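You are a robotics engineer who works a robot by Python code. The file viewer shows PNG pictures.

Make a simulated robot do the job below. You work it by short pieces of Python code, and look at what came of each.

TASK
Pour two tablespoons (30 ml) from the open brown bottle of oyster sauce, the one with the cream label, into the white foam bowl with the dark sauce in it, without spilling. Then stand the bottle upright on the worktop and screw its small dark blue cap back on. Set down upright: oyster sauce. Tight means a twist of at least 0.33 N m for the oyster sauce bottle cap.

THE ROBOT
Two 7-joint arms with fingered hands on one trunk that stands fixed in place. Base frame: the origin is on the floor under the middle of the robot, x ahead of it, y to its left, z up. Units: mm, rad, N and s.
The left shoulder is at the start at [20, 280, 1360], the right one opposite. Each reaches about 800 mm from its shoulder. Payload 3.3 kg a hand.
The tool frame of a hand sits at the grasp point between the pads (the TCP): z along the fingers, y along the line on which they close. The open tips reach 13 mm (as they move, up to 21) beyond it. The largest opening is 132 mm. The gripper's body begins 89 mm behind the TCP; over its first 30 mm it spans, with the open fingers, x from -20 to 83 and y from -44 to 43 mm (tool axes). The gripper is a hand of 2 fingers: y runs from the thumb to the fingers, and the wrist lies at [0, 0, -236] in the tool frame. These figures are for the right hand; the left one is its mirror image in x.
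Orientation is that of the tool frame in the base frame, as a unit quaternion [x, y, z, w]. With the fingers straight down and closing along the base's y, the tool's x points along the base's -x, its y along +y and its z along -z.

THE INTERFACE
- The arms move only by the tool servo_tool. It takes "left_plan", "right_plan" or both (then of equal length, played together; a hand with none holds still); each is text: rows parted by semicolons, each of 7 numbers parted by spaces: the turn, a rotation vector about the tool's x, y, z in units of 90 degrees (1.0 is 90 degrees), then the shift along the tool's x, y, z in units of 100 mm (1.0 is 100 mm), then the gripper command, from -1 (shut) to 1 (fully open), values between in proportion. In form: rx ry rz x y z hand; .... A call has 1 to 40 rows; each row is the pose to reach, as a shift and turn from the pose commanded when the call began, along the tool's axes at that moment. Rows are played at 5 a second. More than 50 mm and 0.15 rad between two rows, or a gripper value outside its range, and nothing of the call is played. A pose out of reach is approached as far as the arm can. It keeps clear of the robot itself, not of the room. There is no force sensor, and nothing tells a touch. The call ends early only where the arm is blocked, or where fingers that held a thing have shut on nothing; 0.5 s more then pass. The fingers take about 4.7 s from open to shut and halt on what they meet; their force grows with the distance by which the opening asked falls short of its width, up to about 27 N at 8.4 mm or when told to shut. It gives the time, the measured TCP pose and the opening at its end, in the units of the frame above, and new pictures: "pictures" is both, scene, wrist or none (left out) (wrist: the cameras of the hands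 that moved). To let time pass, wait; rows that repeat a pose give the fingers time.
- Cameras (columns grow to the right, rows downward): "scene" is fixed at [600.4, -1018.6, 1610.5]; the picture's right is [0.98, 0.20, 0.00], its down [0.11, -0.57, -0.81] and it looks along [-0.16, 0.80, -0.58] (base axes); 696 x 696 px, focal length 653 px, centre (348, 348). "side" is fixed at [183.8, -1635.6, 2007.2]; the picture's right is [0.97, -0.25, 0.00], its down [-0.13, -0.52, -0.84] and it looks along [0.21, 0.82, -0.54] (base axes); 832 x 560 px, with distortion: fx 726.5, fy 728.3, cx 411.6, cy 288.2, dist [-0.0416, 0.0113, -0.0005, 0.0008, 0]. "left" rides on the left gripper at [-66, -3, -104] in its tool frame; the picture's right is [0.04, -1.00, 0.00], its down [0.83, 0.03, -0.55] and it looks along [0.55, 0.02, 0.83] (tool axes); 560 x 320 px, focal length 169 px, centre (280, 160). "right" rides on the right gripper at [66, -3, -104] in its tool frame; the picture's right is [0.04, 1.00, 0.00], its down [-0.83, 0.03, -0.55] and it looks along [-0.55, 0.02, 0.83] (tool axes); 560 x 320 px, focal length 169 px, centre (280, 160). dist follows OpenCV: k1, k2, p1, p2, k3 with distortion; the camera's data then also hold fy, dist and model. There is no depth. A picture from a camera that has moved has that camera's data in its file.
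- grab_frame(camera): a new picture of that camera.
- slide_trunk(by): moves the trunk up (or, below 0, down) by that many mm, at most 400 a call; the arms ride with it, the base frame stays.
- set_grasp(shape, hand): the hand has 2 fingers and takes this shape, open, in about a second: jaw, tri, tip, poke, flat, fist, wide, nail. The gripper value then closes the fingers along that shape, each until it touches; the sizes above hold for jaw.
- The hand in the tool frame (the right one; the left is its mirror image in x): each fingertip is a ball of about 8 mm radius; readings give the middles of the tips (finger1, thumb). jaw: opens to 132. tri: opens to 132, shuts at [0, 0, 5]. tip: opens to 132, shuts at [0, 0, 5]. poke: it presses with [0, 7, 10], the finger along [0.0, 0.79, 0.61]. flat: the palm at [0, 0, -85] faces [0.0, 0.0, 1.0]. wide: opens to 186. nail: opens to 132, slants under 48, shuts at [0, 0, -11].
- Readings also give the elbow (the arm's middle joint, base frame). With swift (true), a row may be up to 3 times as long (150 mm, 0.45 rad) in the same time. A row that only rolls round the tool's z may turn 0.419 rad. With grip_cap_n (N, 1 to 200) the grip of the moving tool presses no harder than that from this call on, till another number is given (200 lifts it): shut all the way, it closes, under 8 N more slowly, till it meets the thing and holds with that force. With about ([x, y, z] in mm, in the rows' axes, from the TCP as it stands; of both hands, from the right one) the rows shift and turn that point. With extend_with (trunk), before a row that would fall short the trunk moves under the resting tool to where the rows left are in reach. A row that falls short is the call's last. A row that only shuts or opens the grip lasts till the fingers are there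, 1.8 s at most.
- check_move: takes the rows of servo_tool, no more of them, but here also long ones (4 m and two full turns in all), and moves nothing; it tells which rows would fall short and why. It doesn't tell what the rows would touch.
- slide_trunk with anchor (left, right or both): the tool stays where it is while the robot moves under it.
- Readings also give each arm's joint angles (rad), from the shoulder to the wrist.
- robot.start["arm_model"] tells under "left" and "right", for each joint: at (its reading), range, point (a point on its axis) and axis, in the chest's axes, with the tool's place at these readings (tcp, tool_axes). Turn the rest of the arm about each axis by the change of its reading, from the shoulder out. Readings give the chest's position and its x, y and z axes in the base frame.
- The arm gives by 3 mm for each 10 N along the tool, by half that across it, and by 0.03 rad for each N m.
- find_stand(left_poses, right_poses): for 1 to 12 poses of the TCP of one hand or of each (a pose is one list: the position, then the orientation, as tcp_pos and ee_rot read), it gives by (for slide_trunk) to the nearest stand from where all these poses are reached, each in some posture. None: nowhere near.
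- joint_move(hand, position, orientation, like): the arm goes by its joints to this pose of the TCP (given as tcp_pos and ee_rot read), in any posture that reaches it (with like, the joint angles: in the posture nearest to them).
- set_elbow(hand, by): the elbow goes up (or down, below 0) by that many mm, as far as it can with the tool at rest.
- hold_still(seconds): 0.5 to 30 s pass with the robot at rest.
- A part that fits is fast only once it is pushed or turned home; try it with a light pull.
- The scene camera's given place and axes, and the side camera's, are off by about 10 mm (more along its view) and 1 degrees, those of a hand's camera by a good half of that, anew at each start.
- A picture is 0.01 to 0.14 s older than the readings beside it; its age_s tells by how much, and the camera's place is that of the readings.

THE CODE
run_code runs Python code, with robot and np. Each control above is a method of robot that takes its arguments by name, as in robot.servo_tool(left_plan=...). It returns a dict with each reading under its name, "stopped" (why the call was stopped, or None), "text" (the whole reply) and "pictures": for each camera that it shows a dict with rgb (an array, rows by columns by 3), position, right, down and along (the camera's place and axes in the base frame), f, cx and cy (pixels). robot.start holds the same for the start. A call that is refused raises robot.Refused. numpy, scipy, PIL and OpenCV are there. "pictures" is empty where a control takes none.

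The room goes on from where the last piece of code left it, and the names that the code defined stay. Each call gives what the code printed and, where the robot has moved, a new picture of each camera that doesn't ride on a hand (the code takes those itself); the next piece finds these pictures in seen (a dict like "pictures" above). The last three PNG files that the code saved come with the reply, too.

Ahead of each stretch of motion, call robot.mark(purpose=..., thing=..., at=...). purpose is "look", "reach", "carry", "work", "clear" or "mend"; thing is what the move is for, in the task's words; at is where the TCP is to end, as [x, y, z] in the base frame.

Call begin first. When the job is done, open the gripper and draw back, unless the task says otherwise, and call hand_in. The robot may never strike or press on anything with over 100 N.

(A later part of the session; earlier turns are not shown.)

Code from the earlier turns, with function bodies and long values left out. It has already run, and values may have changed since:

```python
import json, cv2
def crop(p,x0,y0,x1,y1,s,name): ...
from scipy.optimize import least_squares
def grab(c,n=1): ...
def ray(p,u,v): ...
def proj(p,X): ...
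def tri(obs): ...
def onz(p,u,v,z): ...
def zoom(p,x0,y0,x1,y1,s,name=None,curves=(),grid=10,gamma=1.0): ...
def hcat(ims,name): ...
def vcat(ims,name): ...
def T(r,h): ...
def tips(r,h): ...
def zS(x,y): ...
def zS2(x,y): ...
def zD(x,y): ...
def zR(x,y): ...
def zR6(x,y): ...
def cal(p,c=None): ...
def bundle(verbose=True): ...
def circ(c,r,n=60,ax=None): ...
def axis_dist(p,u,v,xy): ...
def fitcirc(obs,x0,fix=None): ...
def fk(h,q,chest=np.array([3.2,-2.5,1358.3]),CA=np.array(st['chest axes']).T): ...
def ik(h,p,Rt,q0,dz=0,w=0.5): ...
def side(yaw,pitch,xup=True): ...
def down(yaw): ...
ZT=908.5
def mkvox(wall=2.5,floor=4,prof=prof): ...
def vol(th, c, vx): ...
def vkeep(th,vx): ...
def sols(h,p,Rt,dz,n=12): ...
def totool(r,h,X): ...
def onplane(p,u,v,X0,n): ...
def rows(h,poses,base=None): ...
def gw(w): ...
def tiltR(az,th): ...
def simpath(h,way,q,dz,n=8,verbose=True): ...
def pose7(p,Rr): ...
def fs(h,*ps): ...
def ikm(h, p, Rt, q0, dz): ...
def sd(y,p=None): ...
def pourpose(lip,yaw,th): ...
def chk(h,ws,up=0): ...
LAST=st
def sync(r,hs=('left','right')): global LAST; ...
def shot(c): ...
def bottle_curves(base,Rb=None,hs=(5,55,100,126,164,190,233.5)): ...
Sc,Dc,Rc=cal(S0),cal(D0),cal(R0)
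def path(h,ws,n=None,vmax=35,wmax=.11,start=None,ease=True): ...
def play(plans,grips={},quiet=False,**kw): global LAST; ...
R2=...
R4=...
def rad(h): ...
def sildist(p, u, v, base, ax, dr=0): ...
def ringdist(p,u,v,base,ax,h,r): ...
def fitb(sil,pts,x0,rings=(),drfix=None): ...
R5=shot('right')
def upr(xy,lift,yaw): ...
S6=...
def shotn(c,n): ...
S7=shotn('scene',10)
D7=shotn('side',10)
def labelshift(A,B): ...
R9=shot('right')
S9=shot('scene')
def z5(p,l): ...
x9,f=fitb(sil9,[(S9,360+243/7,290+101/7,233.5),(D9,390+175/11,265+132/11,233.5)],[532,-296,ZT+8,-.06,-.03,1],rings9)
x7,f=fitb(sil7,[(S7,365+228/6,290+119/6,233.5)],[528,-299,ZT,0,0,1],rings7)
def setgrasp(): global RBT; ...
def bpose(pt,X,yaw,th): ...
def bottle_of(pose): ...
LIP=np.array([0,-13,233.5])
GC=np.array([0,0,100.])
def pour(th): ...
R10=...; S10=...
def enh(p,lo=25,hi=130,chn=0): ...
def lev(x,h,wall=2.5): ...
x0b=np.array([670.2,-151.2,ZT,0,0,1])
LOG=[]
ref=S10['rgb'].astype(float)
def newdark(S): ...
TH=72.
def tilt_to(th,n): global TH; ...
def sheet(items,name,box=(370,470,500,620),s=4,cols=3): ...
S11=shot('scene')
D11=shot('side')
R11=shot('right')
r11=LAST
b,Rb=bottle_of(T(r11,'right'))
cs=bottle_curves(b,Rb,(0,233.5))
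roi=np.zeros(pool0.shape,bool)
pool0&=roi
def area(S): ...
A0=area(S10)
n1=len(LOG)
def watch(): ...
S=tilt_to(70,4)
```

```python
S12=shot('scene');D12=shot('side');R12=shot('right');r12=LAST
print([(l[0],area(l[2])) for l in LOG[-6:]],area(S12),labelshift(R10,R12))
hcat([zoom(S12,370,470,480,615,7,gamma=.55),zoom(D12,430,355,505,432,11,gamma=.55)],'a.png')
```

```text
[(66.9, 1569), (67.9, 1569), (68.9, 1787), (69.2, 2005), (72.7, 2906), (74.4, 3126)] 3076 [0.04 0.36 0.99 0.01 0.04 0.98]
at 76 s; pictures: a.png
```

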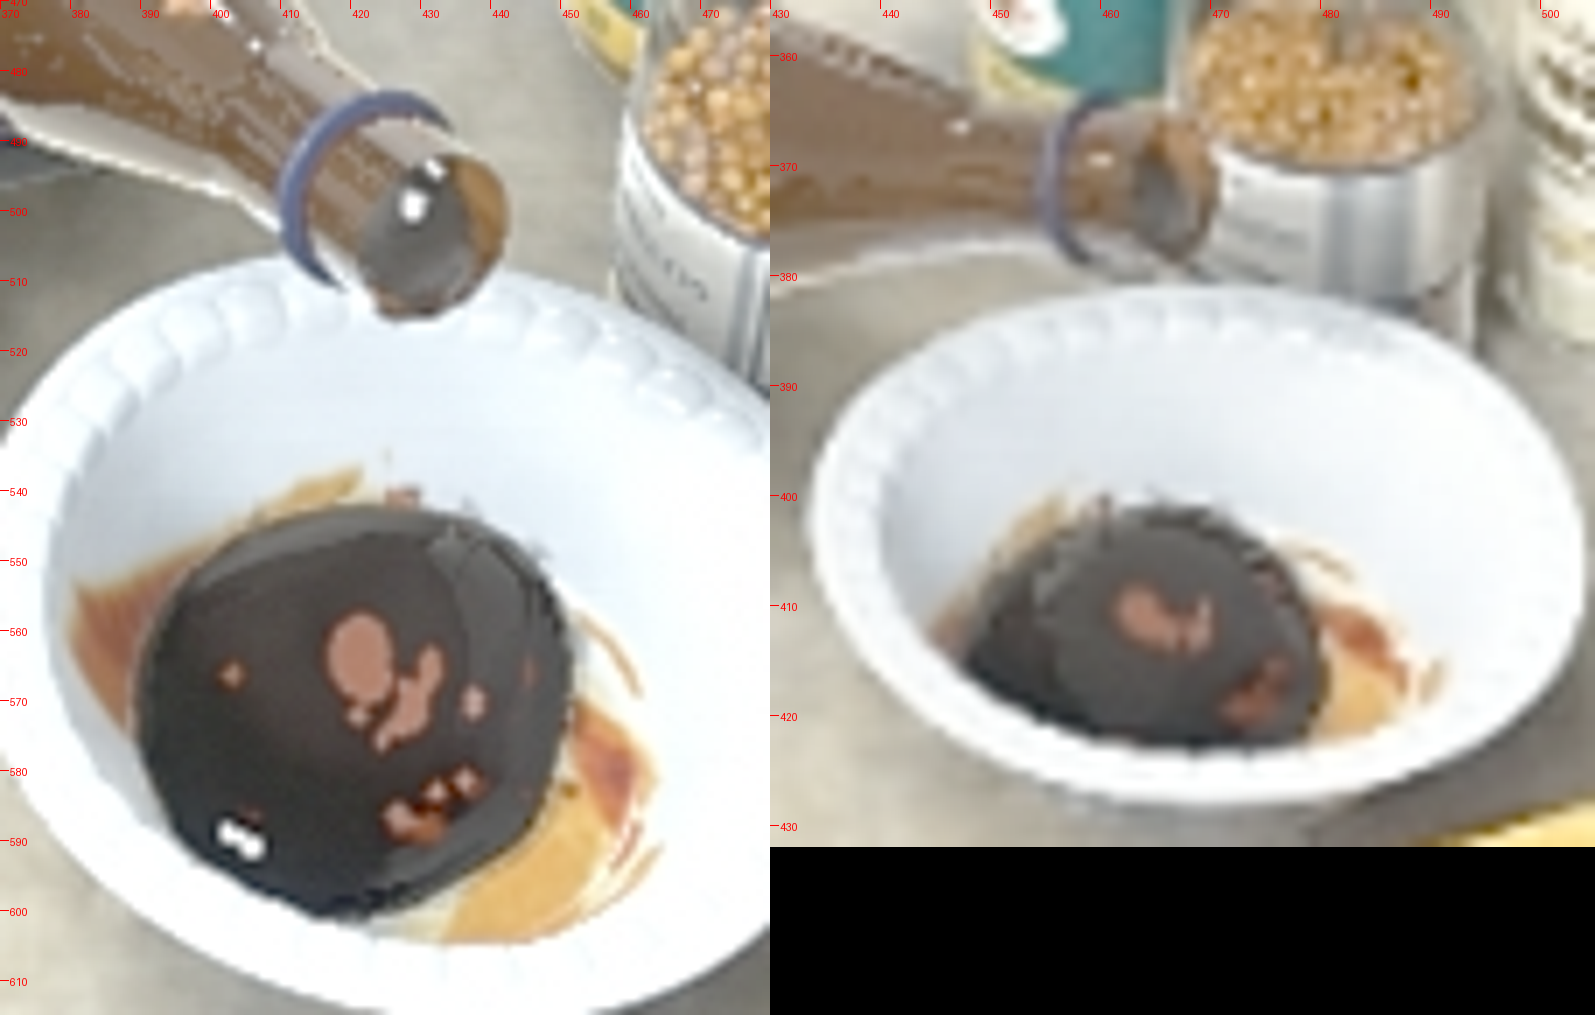

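```python
UP=bpose(GC,[515,-385,1048],38,0)
ws=[bpose(LIP,[585,-508,1112],40,46),UP]
ps=path('right',ws,n=18)
for q in ps[::3]+[ps[-1]]:
    b,Rb=bottle_of(q);c=circ(b,31,ax=Rb);print(c[np.argmin(c[:,2])],q[0]+q[1].apply([0,-54,-42]),q[0]+q[1].apply([83,-20,-100]),b+Rb.apply(LIP))
c=chk('right',ps)
if 'every row' in c['text']:
    robot.mark(purpose='carry',thing='oyster sauce bottle',at=list(map(float,UP[0])))
    r13=play({'right':ps},pictures='both');S13a=r13['pictures']['scene'];R13=r13['pictures']['right']
    D13=shot('side');S13=shot('scene');print(labelshift(R9,R13))
    hcat([zoom(S13a,345,300,430,480,6,gamma=.6),zoom(S13,345,300,430,480,6,gamma=.6),zoom(D13,390,270,440,385,9,gamma=.6)],'a.png')
    hcat([zoom(S13,370,500,480,615,7,gamma=.55),zoom(D13,430,375,505,432,11,gamma=.55)],'b.png')
```

```text
[ 458.23 -357.5   921.87] [ 528.36 -429.03  937.34] [ 422.9  -412.96  942.8 ] [ 594.02 -519.32 1022.97]
[ 470.76 -373.17  931.6 ] [ 538.03 -441.22  965.04] [ 432.79 -425.49  955.77] [ 592.48 -518.11 1069.53]
[ 486.86 -390.81  936.64] [ 547.05 -450.55  992.16] [ 444.78 -438.23  963.91] [ 583.41 -505.94 1116.28]
[ 502.09 -403.52  936.92] [ 551.79 -451.34 1011.21] [ 455.32 -445.26  965.76] [ 567.58 -482.16 1147.57]
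[ 517.34 -410.18  940.47] [ 553.98 -442.97 1029.11] [ 465.67 -445.87  969.09] [ 548.18 -447.44 1169.62]
[ 530.64 -410.42  946.13] [ 553.86 -427.29 1043.35] [ 474.69 -440.68  972.91] [ 528.53 -407.35 1180.3 ]
[ 539.43 -365.91  948.  ] [ 553.5  -421.71 1046.73] [ 477.05 -438.28  974.  ] [ 523.   -395.24 1181.5 ]
every row is in reach
right fingertips at the last pose, as now bent (base frame): [[553.0, -354.0, 1040.0], [561.0, -360.0, 1040.0]]
t 80.2 right [ 554.4 -355.3 1039.6] err [ 1.47 -1.67 -0.46] deg [0.04 0.05 0.07] w 10.1 [[0.5, 1.0, -1.0], [0.0, -9.4, 2.3]] [ 1.35  1.32 -1.72  1.66  0.18  0.32 -0.15]
[-1.    1.63  0.98 -0.46 -0.05  0.81]
at 81 s; pictures: scene, side, a.png, b.png
```

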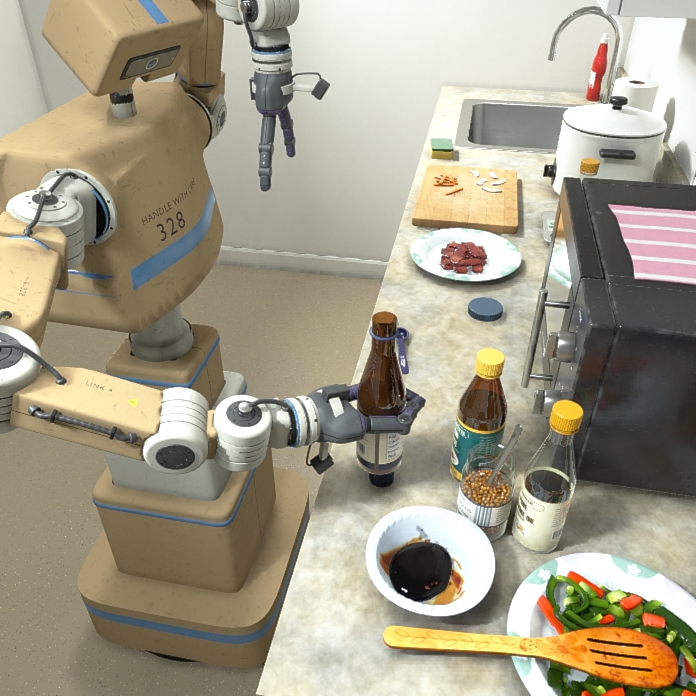

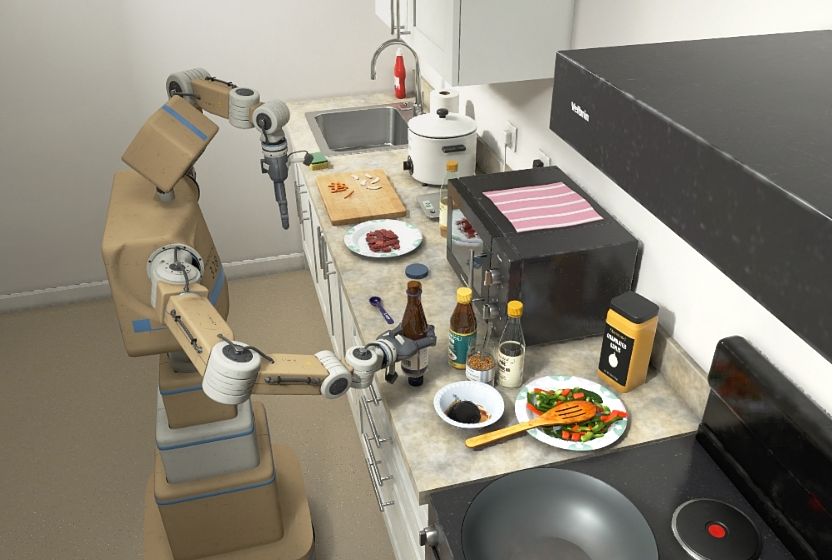

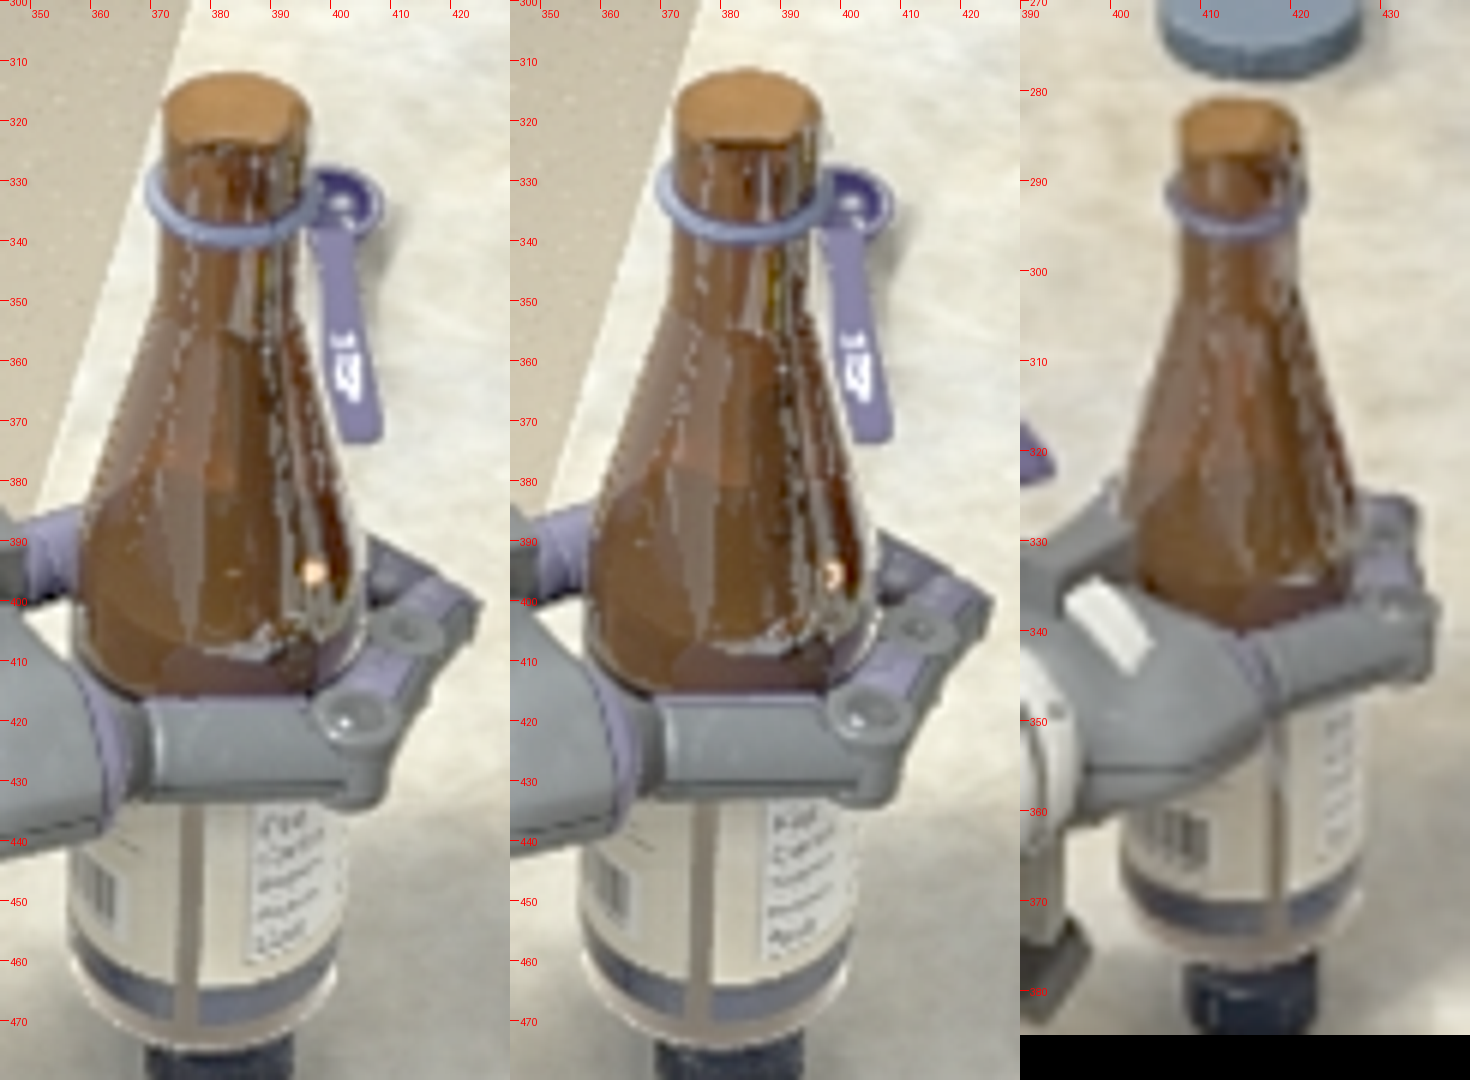

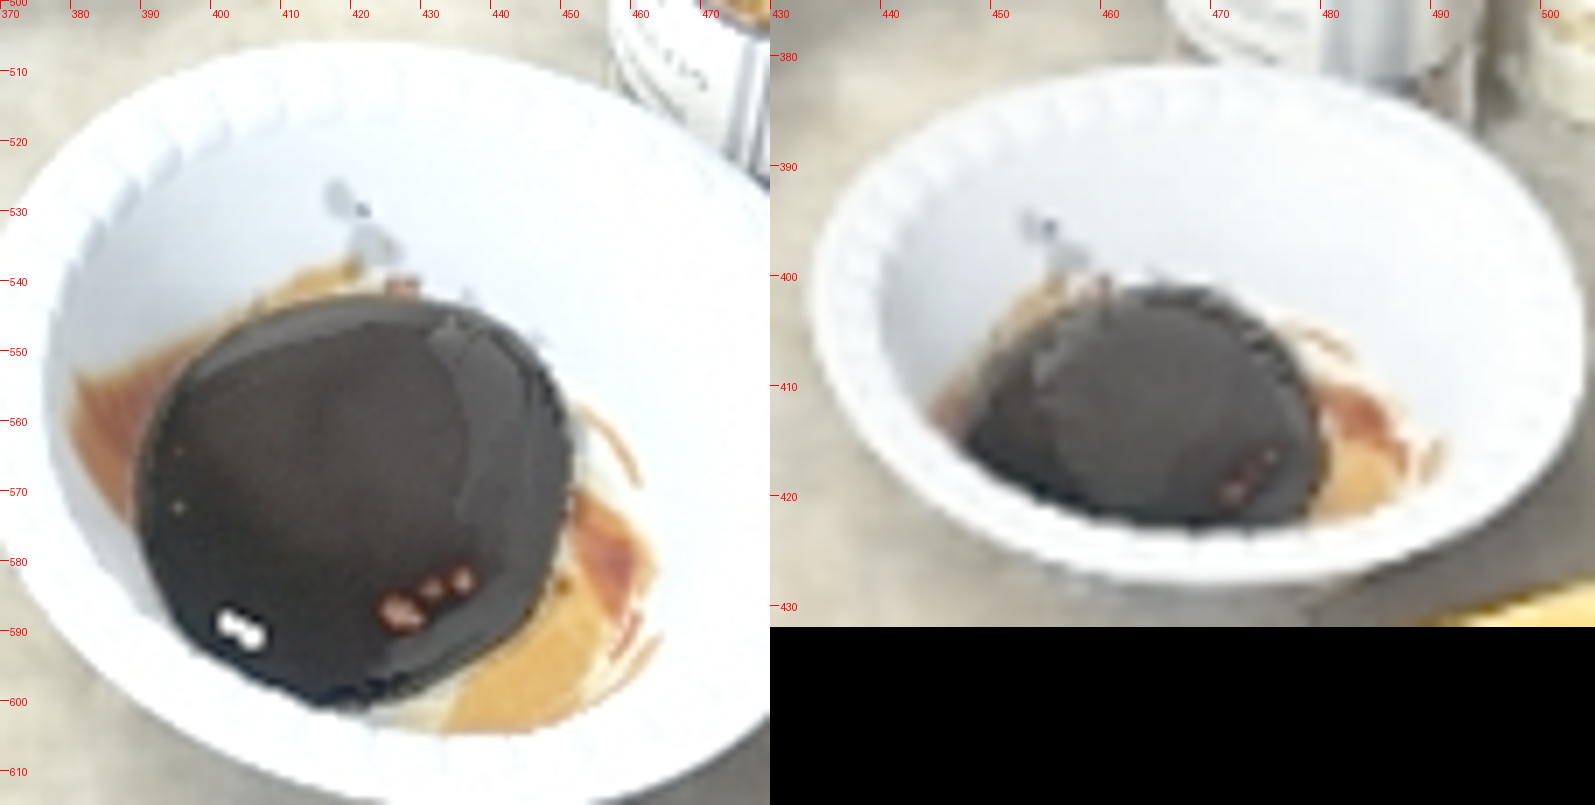

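```python
S14=shot('scene');D14=shot('side');R14=shot('right')
b,Rb=bottle_of(T(r13,'right'));x14=np.r_[b,Rb.apply([0,0,1])];print(x14)
cs=bottle_curves(b,Rb,(0,233.5))
hcat([zoom(cal(enh(S14,10,70,1)),352,360,410,420,12,None,[lev(x14,120)]),zoom(cal(enh(D14,10,70,1)),396,310,432,345,20,None,[lev(x14,120)])],'a.png')
hcat([zoom(cal(enh(S14,30,110)),352,360,410,420,12),zoom(cal(enh(D14,30,110)),396,310,432,345,20)],'b.png')
hcat([vcat([zoom(R9,215,255,335,318,7,gamma=.7),zoom(R14,215,255,335,318,7,gamma=.7)],None),zoom(cal(S14),345,300,430,480,6,None,cs,gamma=.6)],'c.png')
```

```text
[ 516.43 -386.65  947.55    0.     -0.      1.  ]
at 82 s; pictures: a.png, b.png, c.png
```

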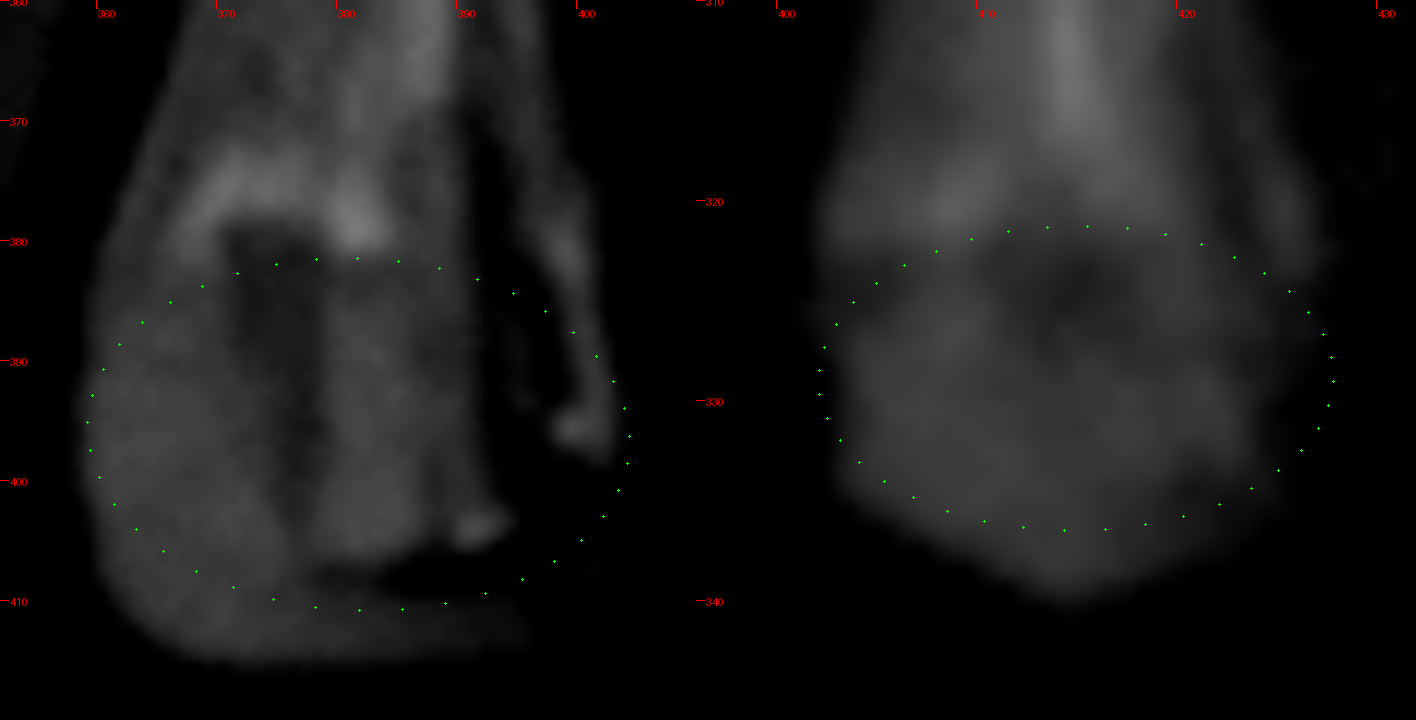

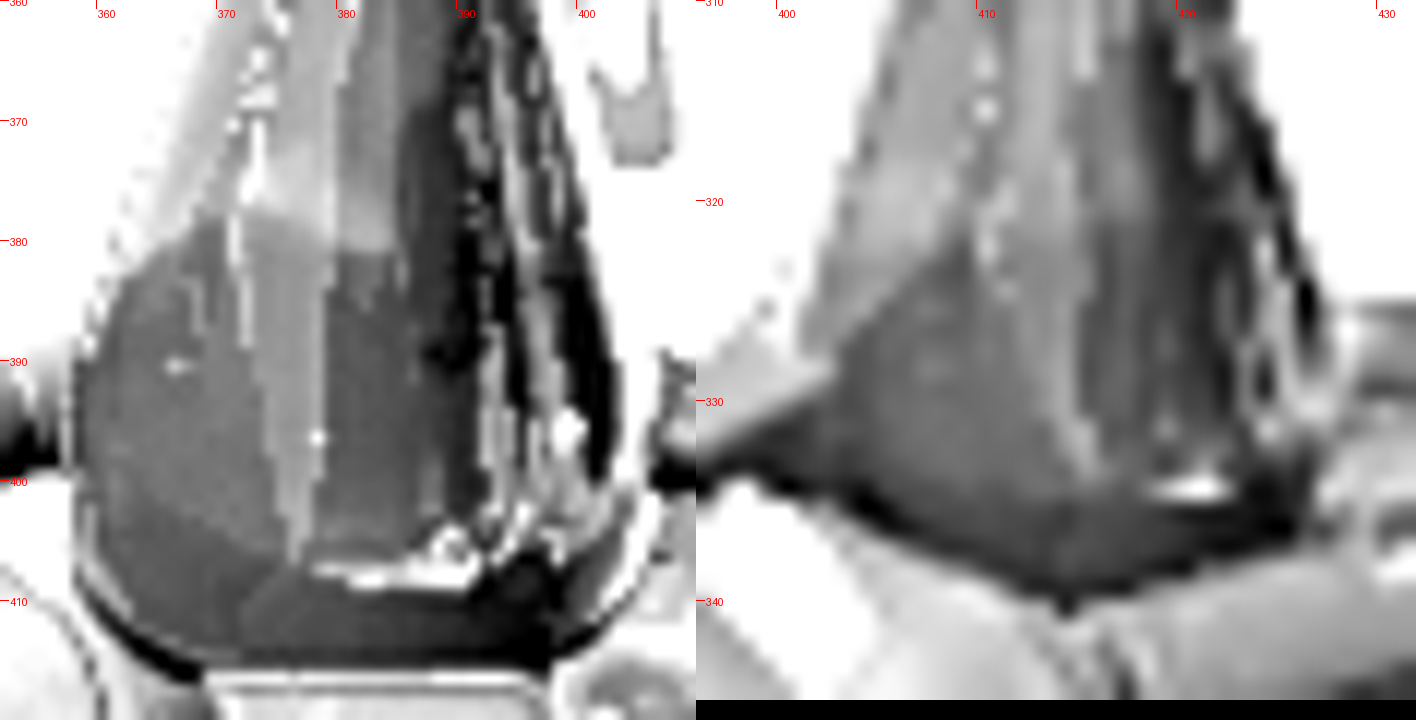

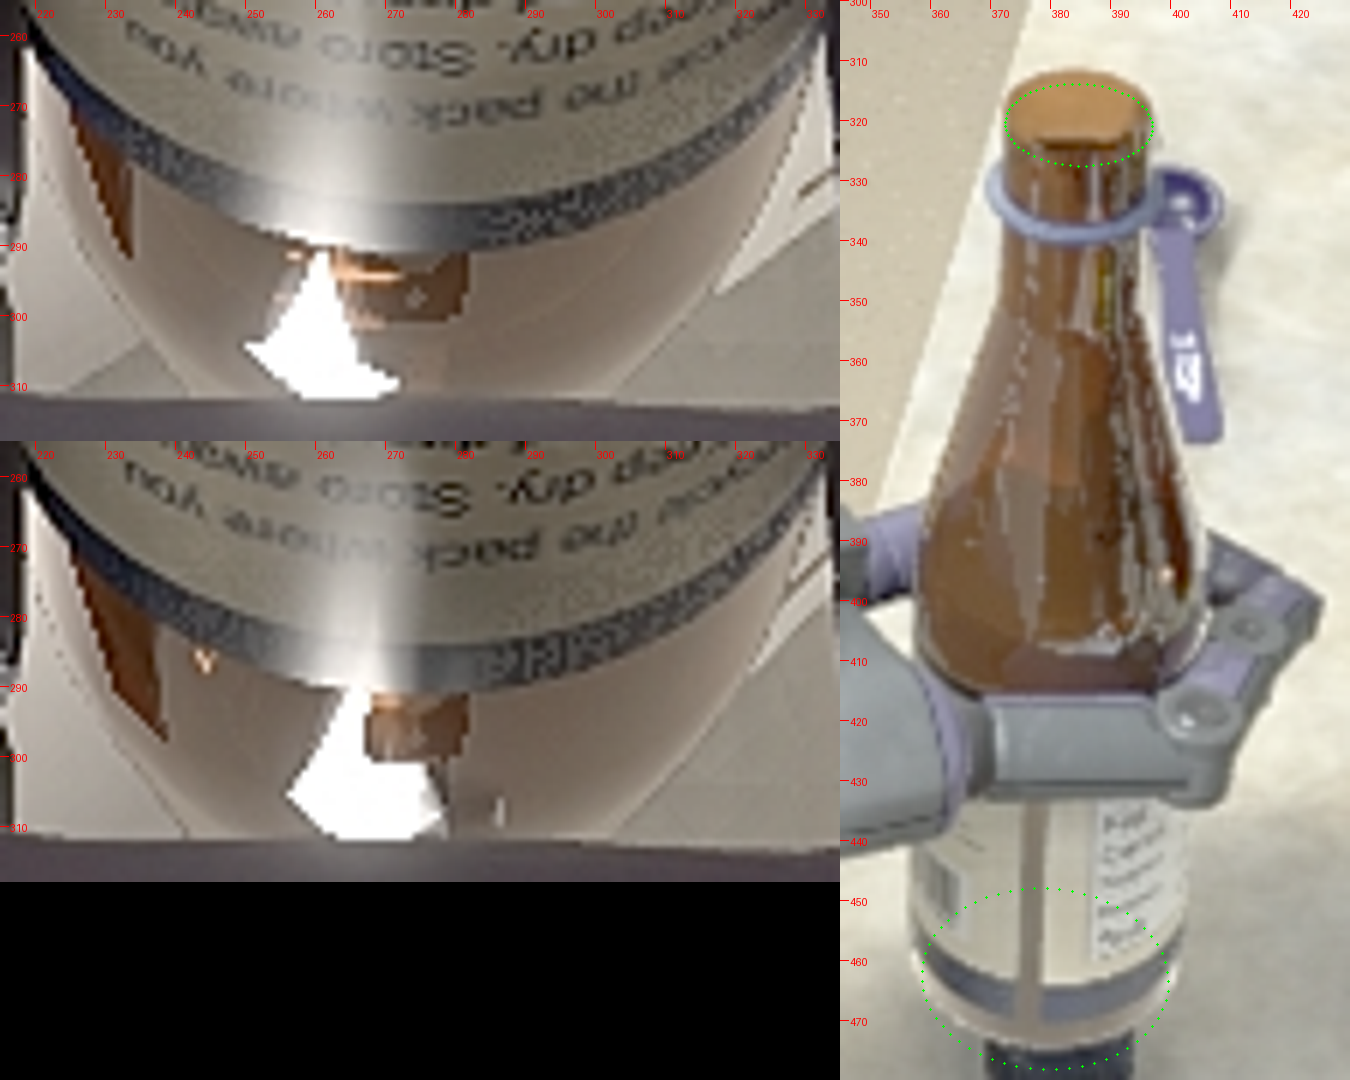

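```python
S15=shotn('scene',12);D15=shotn('side',12);R15=shotn('right',12)
a=shot('scene')['rgb'].astype(int);b_=shot('scene')['rgb'].astype(int);print('frame noise',np.abs(a-b_).mean())
def hp(p,sig=3,gain=10,ch=None):
    q=dict(p);a=p['rgb'].astype(np.float32);a=a.mean(2) if ch is None else a[...,0]-a[...,1]
    a=np.clip(128+gain*(a-cv2.GaussianBlur(a,(1,0),sigmaX=.01,sigmaY=sig)),0,255).astype(np.uint8);q['rgb']=np.dstack([a]*3);return q
pT,RT=T(r13,'right')
fing=np.vstack([pT+RT.apply(np.linspace(a,b,15)) for a,b in [([0,24,-89],[0,38,-41]),([0,38,-41],[0,1,-1])]])
hcat([zoom(cal(hp(S15)),352,360,410,420,10,None,[fing]),zoom(hp(S7),372,345,428,405,10),zoom(cal(hp(D15)),396,310,432,345,15,None,[fing])],'a.png')
def rcs(r,hs):
    b,Rb=bottle_of(T(r,'right'));return [circ(b+Rb.apply([0,0,h]),rad(h)-2.5,40,Rb) for h in hs]
hcat([vcat([zoom(hp(R9,3,14),215,265,335,318,7),zoom(hp(R15,3,14),215,265,335,318,7),zoom(cal(R15),215,265,335,318,7,None,rcs(r13,(110,120,130)))],None),vcat([zoom(enh(R9,10,35,1),215,265,335,318,7),zoom(enh(R15,10,35,1),215,265,335,318,7),zoom(enh(R15,50,130,0),215,265,335,318,7)],None)],'b.png')
for nm,s,d in [('foam',(370+360/7,470+655/7),(430+(1139-770)/11,355+613/11)),('foam2',(370+430/7,470+668/7),(430+(1201-770)/11,355+615/11)),('foam3',(370+399/7,500+612/7),(430+(1233-770)/11,375+489/11)),('foam4',(370+463/7,500+579/7),(430+(1272-770)/11,375+455/11)),('floor stain',(355+423/5,450+629/5),(400+(1271-750)/7,360+381/7)),('wall stain',(355+362/5,450+455/5),(400+(1168-750)/7,360+288/7))]:
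    print(nm,tri([(Sc,*s),(Dc,*d)]))
```

```text
frame noise 0.8291268936891707
foam (array([ 589.36, -517.94,  923.81]), array([0.34, 0.34]))
foam2 (array([ 602.1 , -516.59,  919.96]), array([0.78, 0.78]))
foam3 (array([ 599.02, -547.82,  922.31]), array([0.63, 0.63]))
foam4 (array([ 609.33, -540.07,  922.27]), array([0., 0.]))
floor stain (array([ 612.89, -522.68,  911.69]), array([0.19, 0.19]))
wall stain (array([ 593.33, -479.17,  917.54]), array([0.04, 0.04]))
at 82 s; pictures: a.png, b.png
```

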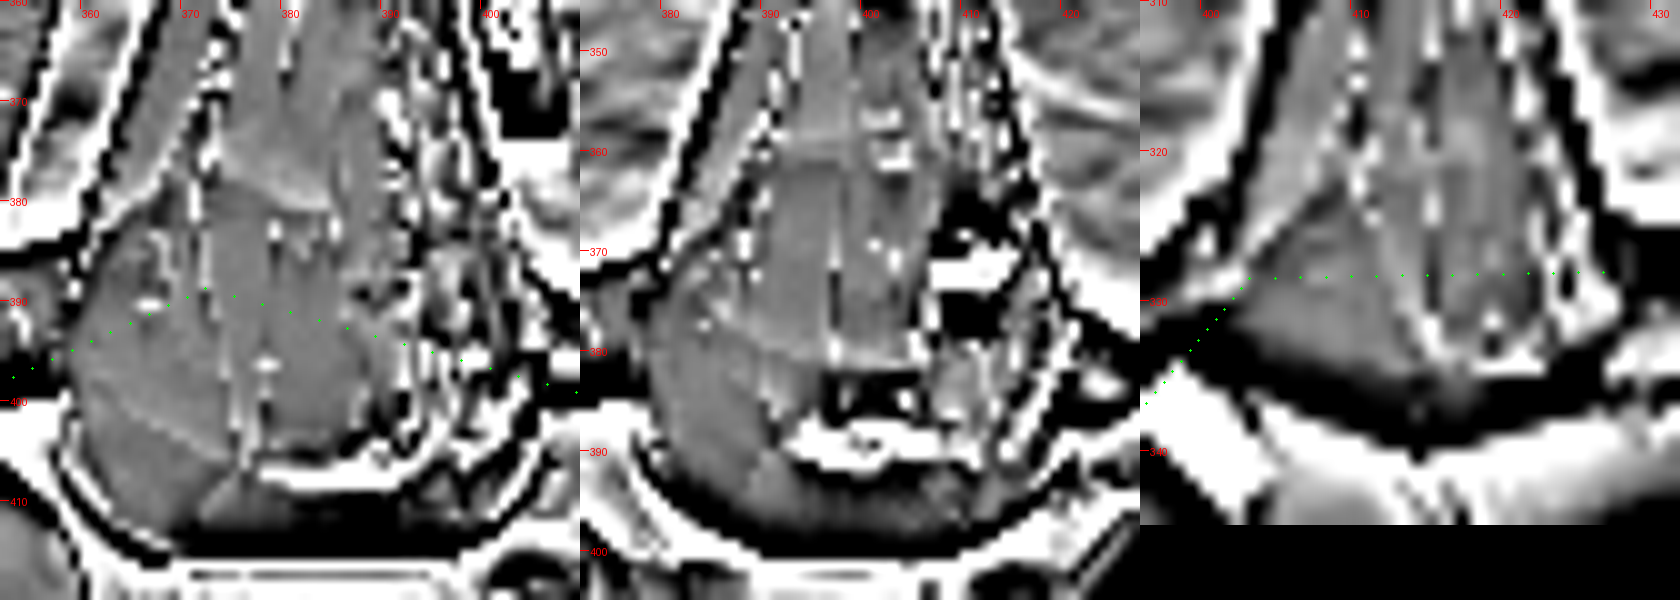

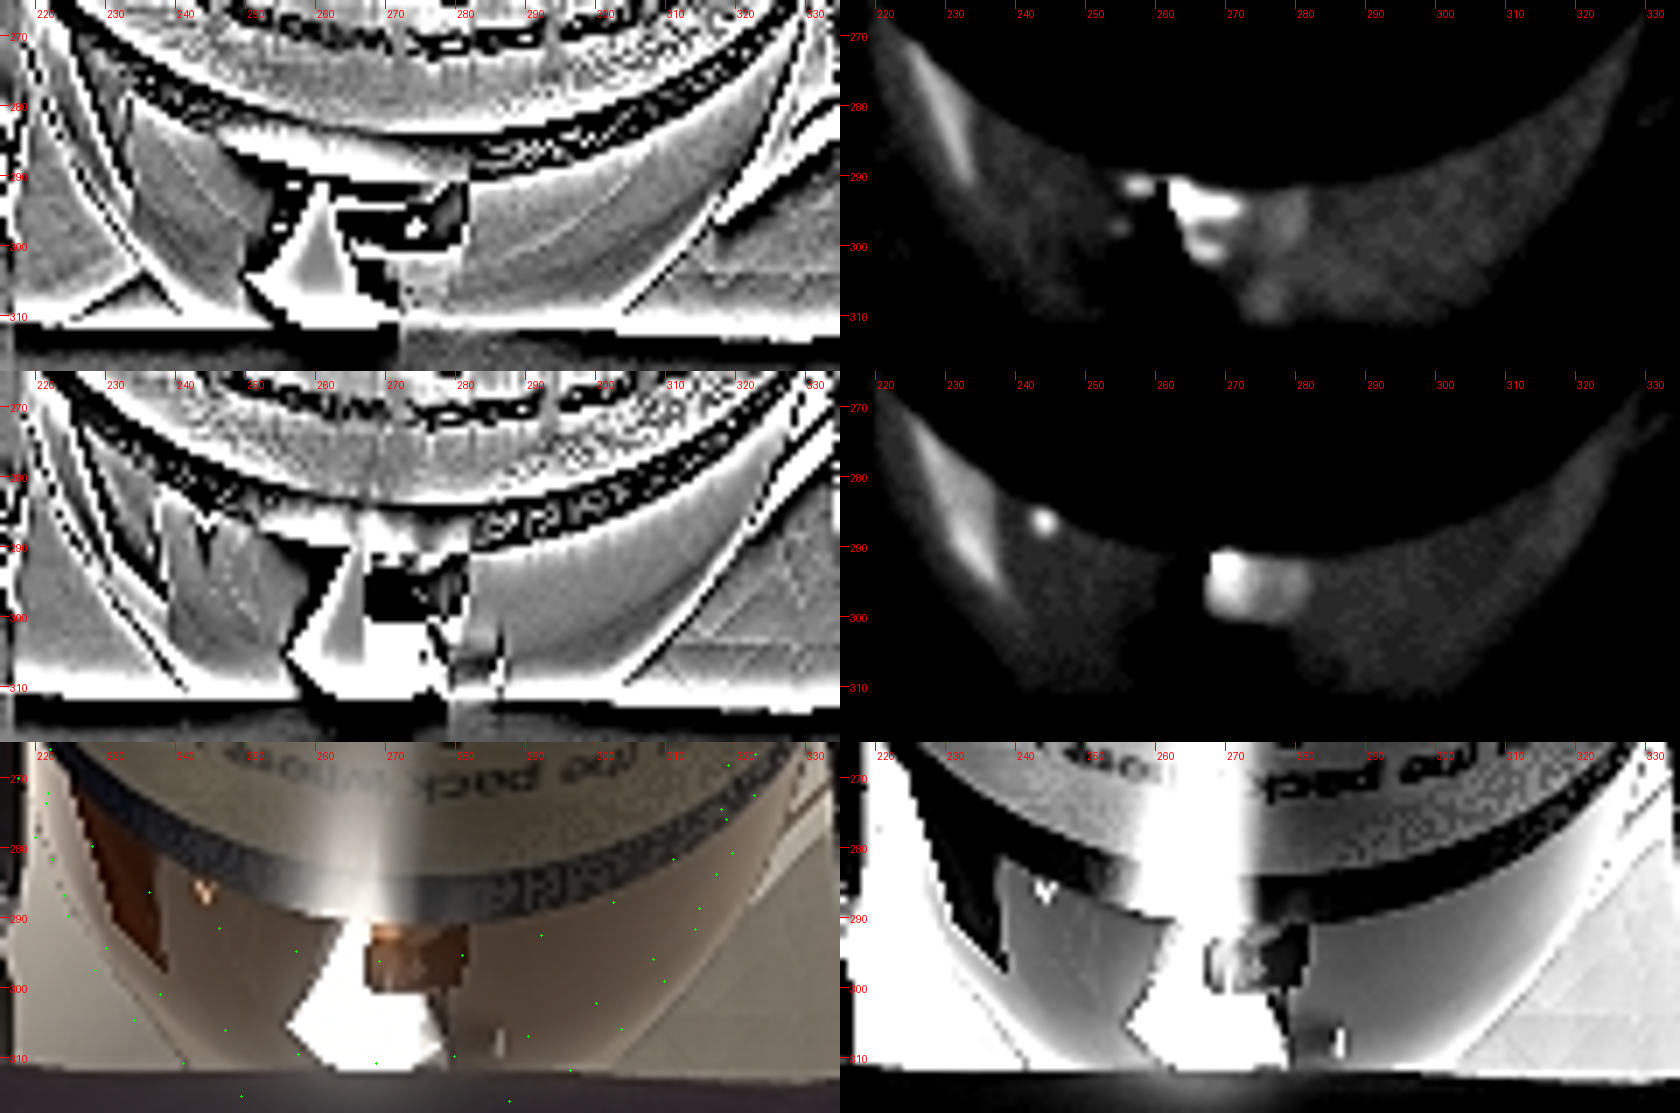

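```python
x5b=np.array([529.6,-298.5,ZT,0,0,1])
hcat([vcat([zoom(R5,195,50,385,150,5,gamma=.5),zoom(cal(hp(R5,3,14)),195,50,385,150,5,None,[lev(x5b,h) for h in(120,130)])],None),zoom(R4,225,90,375,230,5,gamma=.5)],'a.png')
hcat([zoom(R2,225,0,345,60,7,gamma=.6),zoom(hp(R2,3,14),225,200,330,260,8)],'b.png')
hcat([zoom(hp(S6),372,345,428,405,9),zoom(hp(S9),370,340,426,400,9),zoom(hp(S13a),352,360,410,420,9)],'c.png')
```

```text
at 82 s; pictures: a.png, b.png, c.png
```

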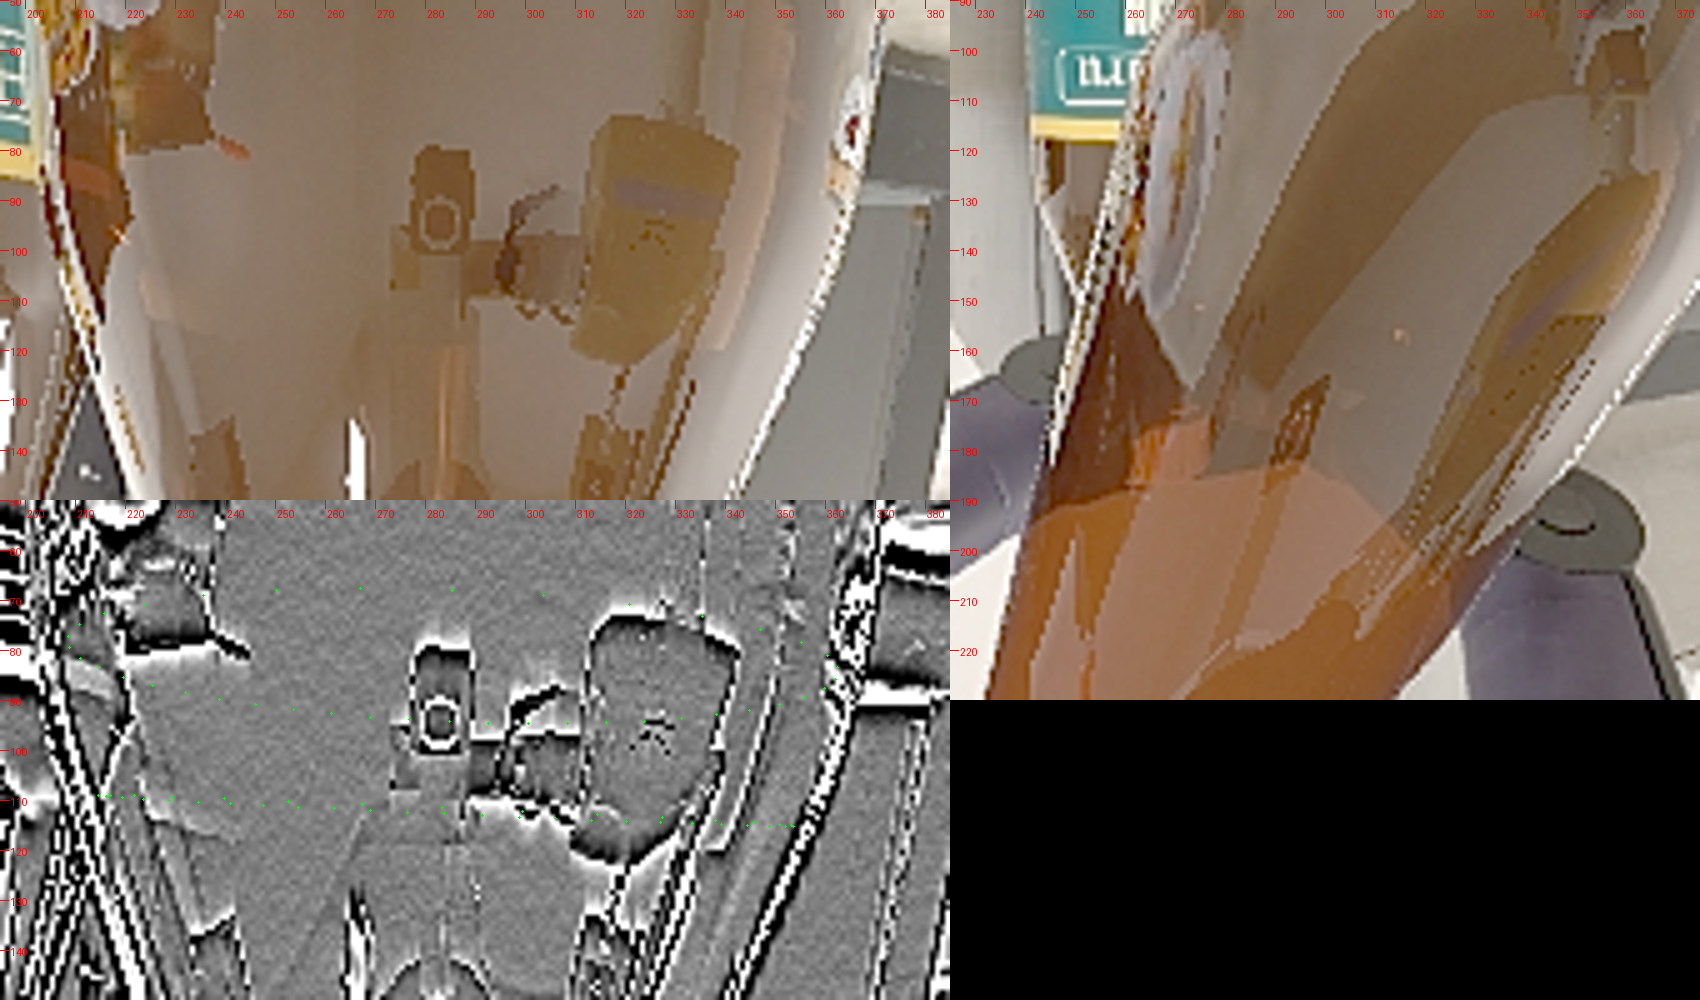

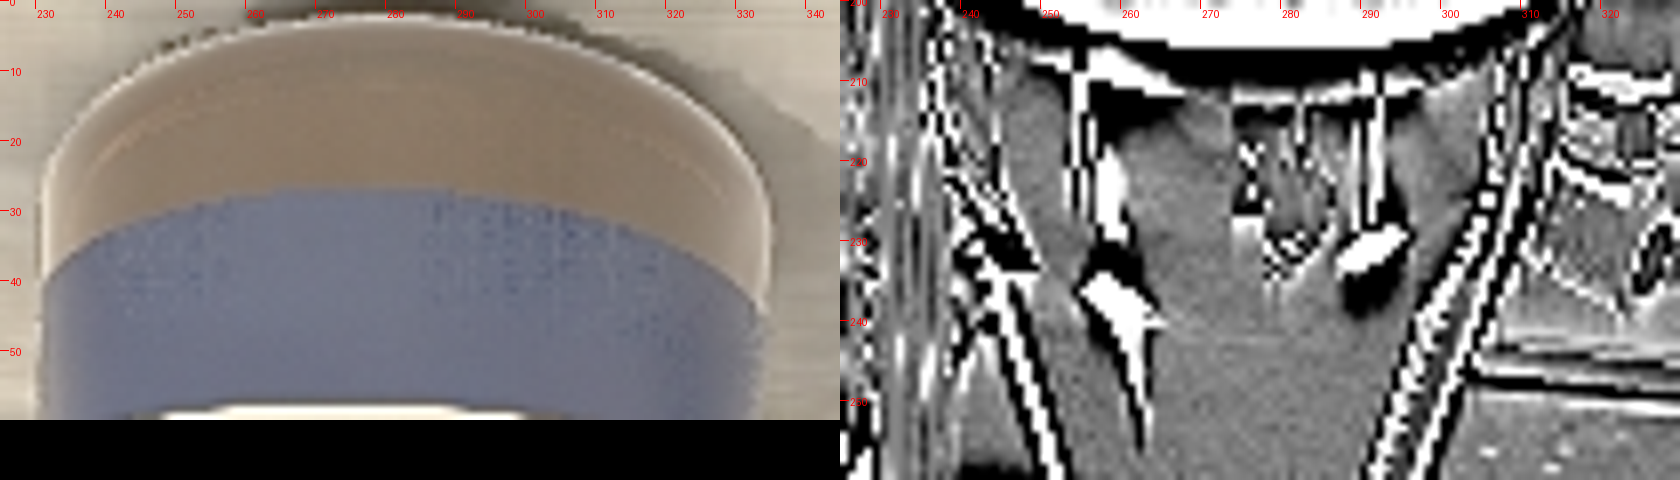

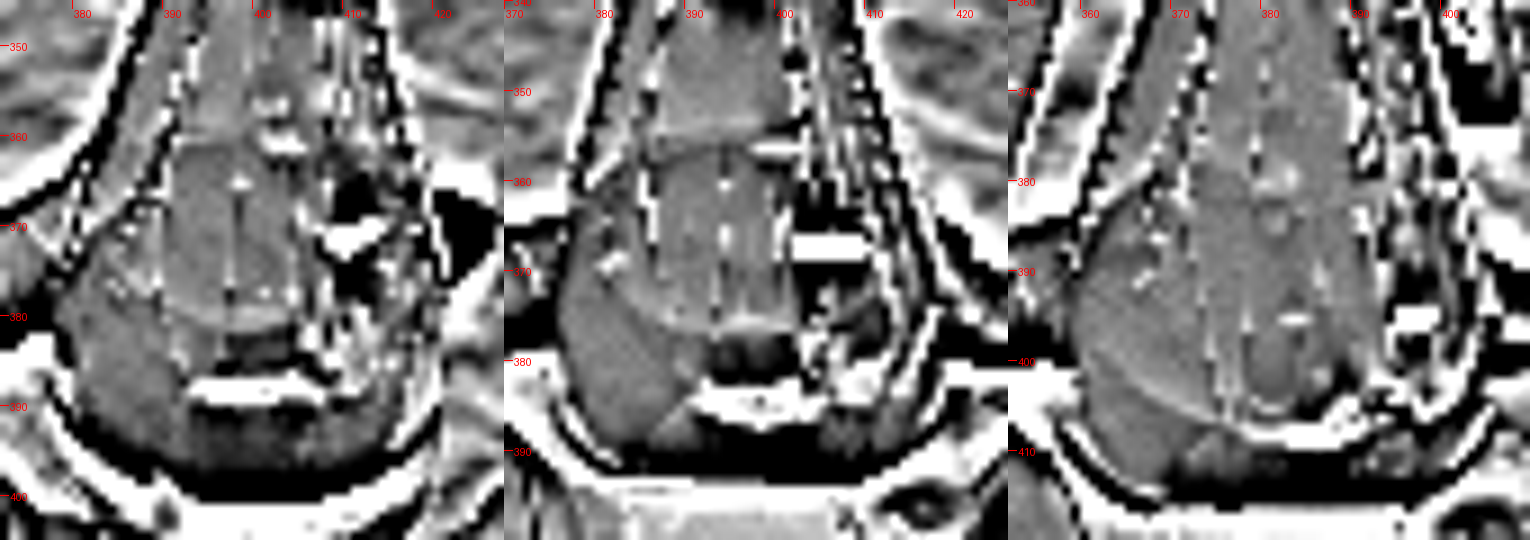

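```python
S13a['cam']='scene'
sil=[(S15,345+(x-840)/6,300+y/6) for x,y in [(909,900),(912,950),(1188,880),(1180,965),(1040,1051),(1004,108),(1152,112),(950,1016),(1140,1022)]]
sil+=[(D15,390+(x-1020)/9,270+y/9) for x,y in [(1120,880),(1363,850),(1245,968),(1177,125),(1300,130)]]
def fitshift(sil,pts,x):
    ax=x[3:6]/np.linalg.norm(x[3:6])
    def res(d):
        b=x[:3]+d[:3];a=ax+np.r_[d[3:5],0]/200;a/=np.linalg.norm(a)
        r=[sildist(cal(p),u,v,b,a)*.7 for p,u,v in sil]
        for p,u,v,h in pts:r+=list(proj(cal(p),b+a*h)[0]-[u,v])
        return np.r_[r,d[:3]/3,d[3:]/2]
    s=least_squares(res,np.zeros(5)+.01,diff_step=1e-3);a=ax+np.r_[s.x[3:5],0]/200
    return np.r_[x[:3]+s.x[:3],a/np.linalg.norm(a)],s.fun
x15,f=fitshift(sil,[(S15,345+238/6,300+110/6,233.5),(D15,390+218/9,270+129/9,233.5)],x14);print(x15,x15[3:5]*57.3,f)
silb=[(S7,365+x/6,290+y/6) for x,y in [(62,850),(320,820),(190,977),(162,122),(294,122)]]+[(D7,390+(x-900)/9,265+y/9) for x,y in [(967,820),(1206,800),(1085,918),(1020,128),(1135,128)]]
x7b,f=fitshift(silb,[(S7,365+228/6,290+119/6,233.5),(D7,390+177/9,265+127/9,233.5)],x7);print(x7b,x7b[3:5]*57.3,f)
def hit(p,u,v,x,rfun,far=False):
    o,d=ray(cal(p),u,v);a=x[3:6];hs=np.arange(85,160,.05);t=(hs-(o-x[:3])@a)/(d@a);X=o+t[:,None]*d-x[:3]-np.outer(hs,a)
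    ins=np.where(np.linalg.norm(X,axis=1)<rfun(hs))[0]
    if len(ins)==0:return np.array([np.nan,np.nan])
    i=ins[np.argmax(t[ins])] if far else ins[np.argmin(t[ins])]
    return np.array([hs[i],np.degrees(np.arctan2(X[i,1],X[i,0]))])
def edge(p,u,v0,w=2,sgn=-1):
    a=p['rgb'].astype(float).mean(2)[:,u];g=np.diff(a)*sgn;i0=int(round(v0))-1;i=i0-w+np.argmax(g[i0-w:i0+w+1])
    ww=np.clip(g[i-1:i+2],0,None);return i+1+(ww[2]-ww[0])/ww.sum(),g[i]
for wall in(3.5,5):
    rf=lambda h:rad(h)-wall
    print('wall',wall)
    for nm,p,x,pts,far in [('before near',S7,x7b,[(386,378),(388,379.5),(392,381),(394,381.5),(398,382),(401,382),(403,382)],False),('before far',S7,x7b,[(392,361.5),(395,360.5),(397,360.5)],True),('after',S15,x15,[(362,399),(364,401),(366,402.5),(368,403.5),(370,404.5),(372,405.5),(374,406.5)],False),('after0',S13a,x15,[(362,399),(364,401),(366,402.5),(368,404),(370,405),(372,406),(374,406.5)],False)]:
        print(nm,[tuple(np.r_[hit(p,u+.5,edge(p,u,v)[0],x,rf,far),edge(p,u,v)].round(1).tolist()) for u,v in pts])
    print('R2',hit(R2,277,242.3,x0b,rf),'R9',[hit(R9,u,v,x9[:6],rf) for u,v in[(241,289.5),(250,297.8),(290,299.5),(303,292.5)]],'R15',[hit(R15,u,v,x14,rf) for u,v in [(245,292.5),(249,299),(253,303)]])
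hcat([zoom(hp(S15,2,22),352,385,410,420,14),zoom(hp(D15,2,22),396,320,432,345,20)],'a.png')
```

```text
[ 515.74 -383.61  949.77    0.     -0.01    1.  ] [ 0.1  -0.31] [ 0.06 -0.3   0.08 -0.03 -0.22  0.17 -0.04 -0.1  -0.01  0.28 -0.32 -0.34  0.09  0.42  0.08 -0.15 -0.09 -0.33 -0.23  1.01  0.74  0.09 -0.47]
[ 529.22 -297.73  909.82   -0.     -0.01    1.  ] [-0.2  -0.86] [ 0.54  0.28  0.37 -0.04  0.05  0.96  0.56 -0.8   0.16  0.15 -0.07 -0.23  0.03 -0.27 -0.47  0.36  0.45  0.28 -0.25]
wall 3.5
before near [(133.9, -128.3, 377.4, 7.0), (134.0, -120.0, 378.5, 3.3), (133.9, -105.6, 380.2, 4.0), (133.2, -98.9, 381.3, 4.7), (133.5, -86.5, 381.7, 8.0), (133.2, -77.3, 382.0, 13.7), (132.9, -71.2, 382.0, 18.0)]
before far [(132.5, 121.3, 359.8, 6.0), (129.2, 110.8, 360.9, 6.3), (128.8, 104.5, 360.9, 5.7)]
after [(121.7, -143.0, 398.2, 4.0), (120.5, -132.8, 401.2, 3.3), (121.2, -125.0, 402.4, 3.7), (121.7, -118.3, 403.2, 5.3), (121.5, -111.9, 404.3, 6.0), (119.9, -105.9, 406.1, 6.0), (120.4, -100.3, 406.4, 5.7)]
after0 [(120.4, -142.5, 399.2, 4.7), (121.4, -133.0, 400.6, 4.3), (119.9, -124.9, 403.2, 7.0), (119.7, -118.0, 404.5, 6.7), (119.7, -111.7, 405.4, 6.3), (119.3, -105.9, 406.4, 8.7), (119.4, -100.3, 407.0, 12.3)]
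R2 [129.25 171.38] R9 [array([ 117.85, -118.49]), array([ 119.75, -128.14]), array([ 118.1 , -163.95]), array([ 116.85, -176.36])] R15 [array([ 113.25, -121.28]), array([ 116.6 , -124.71]), array([ 118.45, -128.23])]
wall 5
before near [(132.5, -131.2, 377.4, 7.0), (132.8, -122.2, 378.5, 3.3), (132.8, -106.8, 380.2, 4.0), (132.1, -99.7, 381.3, 4.7), (132.4, -86.6, 381.7, 8.0), (132.2, -77.0, 382.0, 13.7), (131.8, -70.5, 382.0, 18.0)]
before far [(134.2, 123.5, 359.8, 6.0), (130.6, 111.8, 360.9, 6.3), (130.1, 105.0, 360.9, 5.7)]
after [(118.7, -149.8, 398.2, 4.0), (118.3, -137.3, 401.2, 3.3), (119.3, -128.3, 402.4, 3.7), (120.2, -120.6, 403.2, 5.3), (120.0, -113.8, 404.3, 6.0), (118.4, -107.4, 406.1, 6.0), (119.0, -101.4, 406.4, 5.7)]
after0 [(117.2, -149.7, 399.2, 4.7), (119.3, -137.3, 400.6, 4.3), (118.0, -128.2, 403.2, 7.0), (118.1, -120.5, 404.5, 6.7), (118.2, -113.7, 405.4, 6.3), (117.9, -107.3, 406.4, 8.7), (117.9, -101.4, 407.0, 12.3)]
R2 [130.75 171.13] R9 [array([ 122.75, -113.96]), array([ 124.65, -125.02]), array([ 121.65, -165.67]), array([ 120.8 , -179.76])] R15 [array([ 116.7 , -118.89]), array([ 120.05, -122.79]), array([ 122.3 , -126.53])]
at 82 s; pictures: a.png
```

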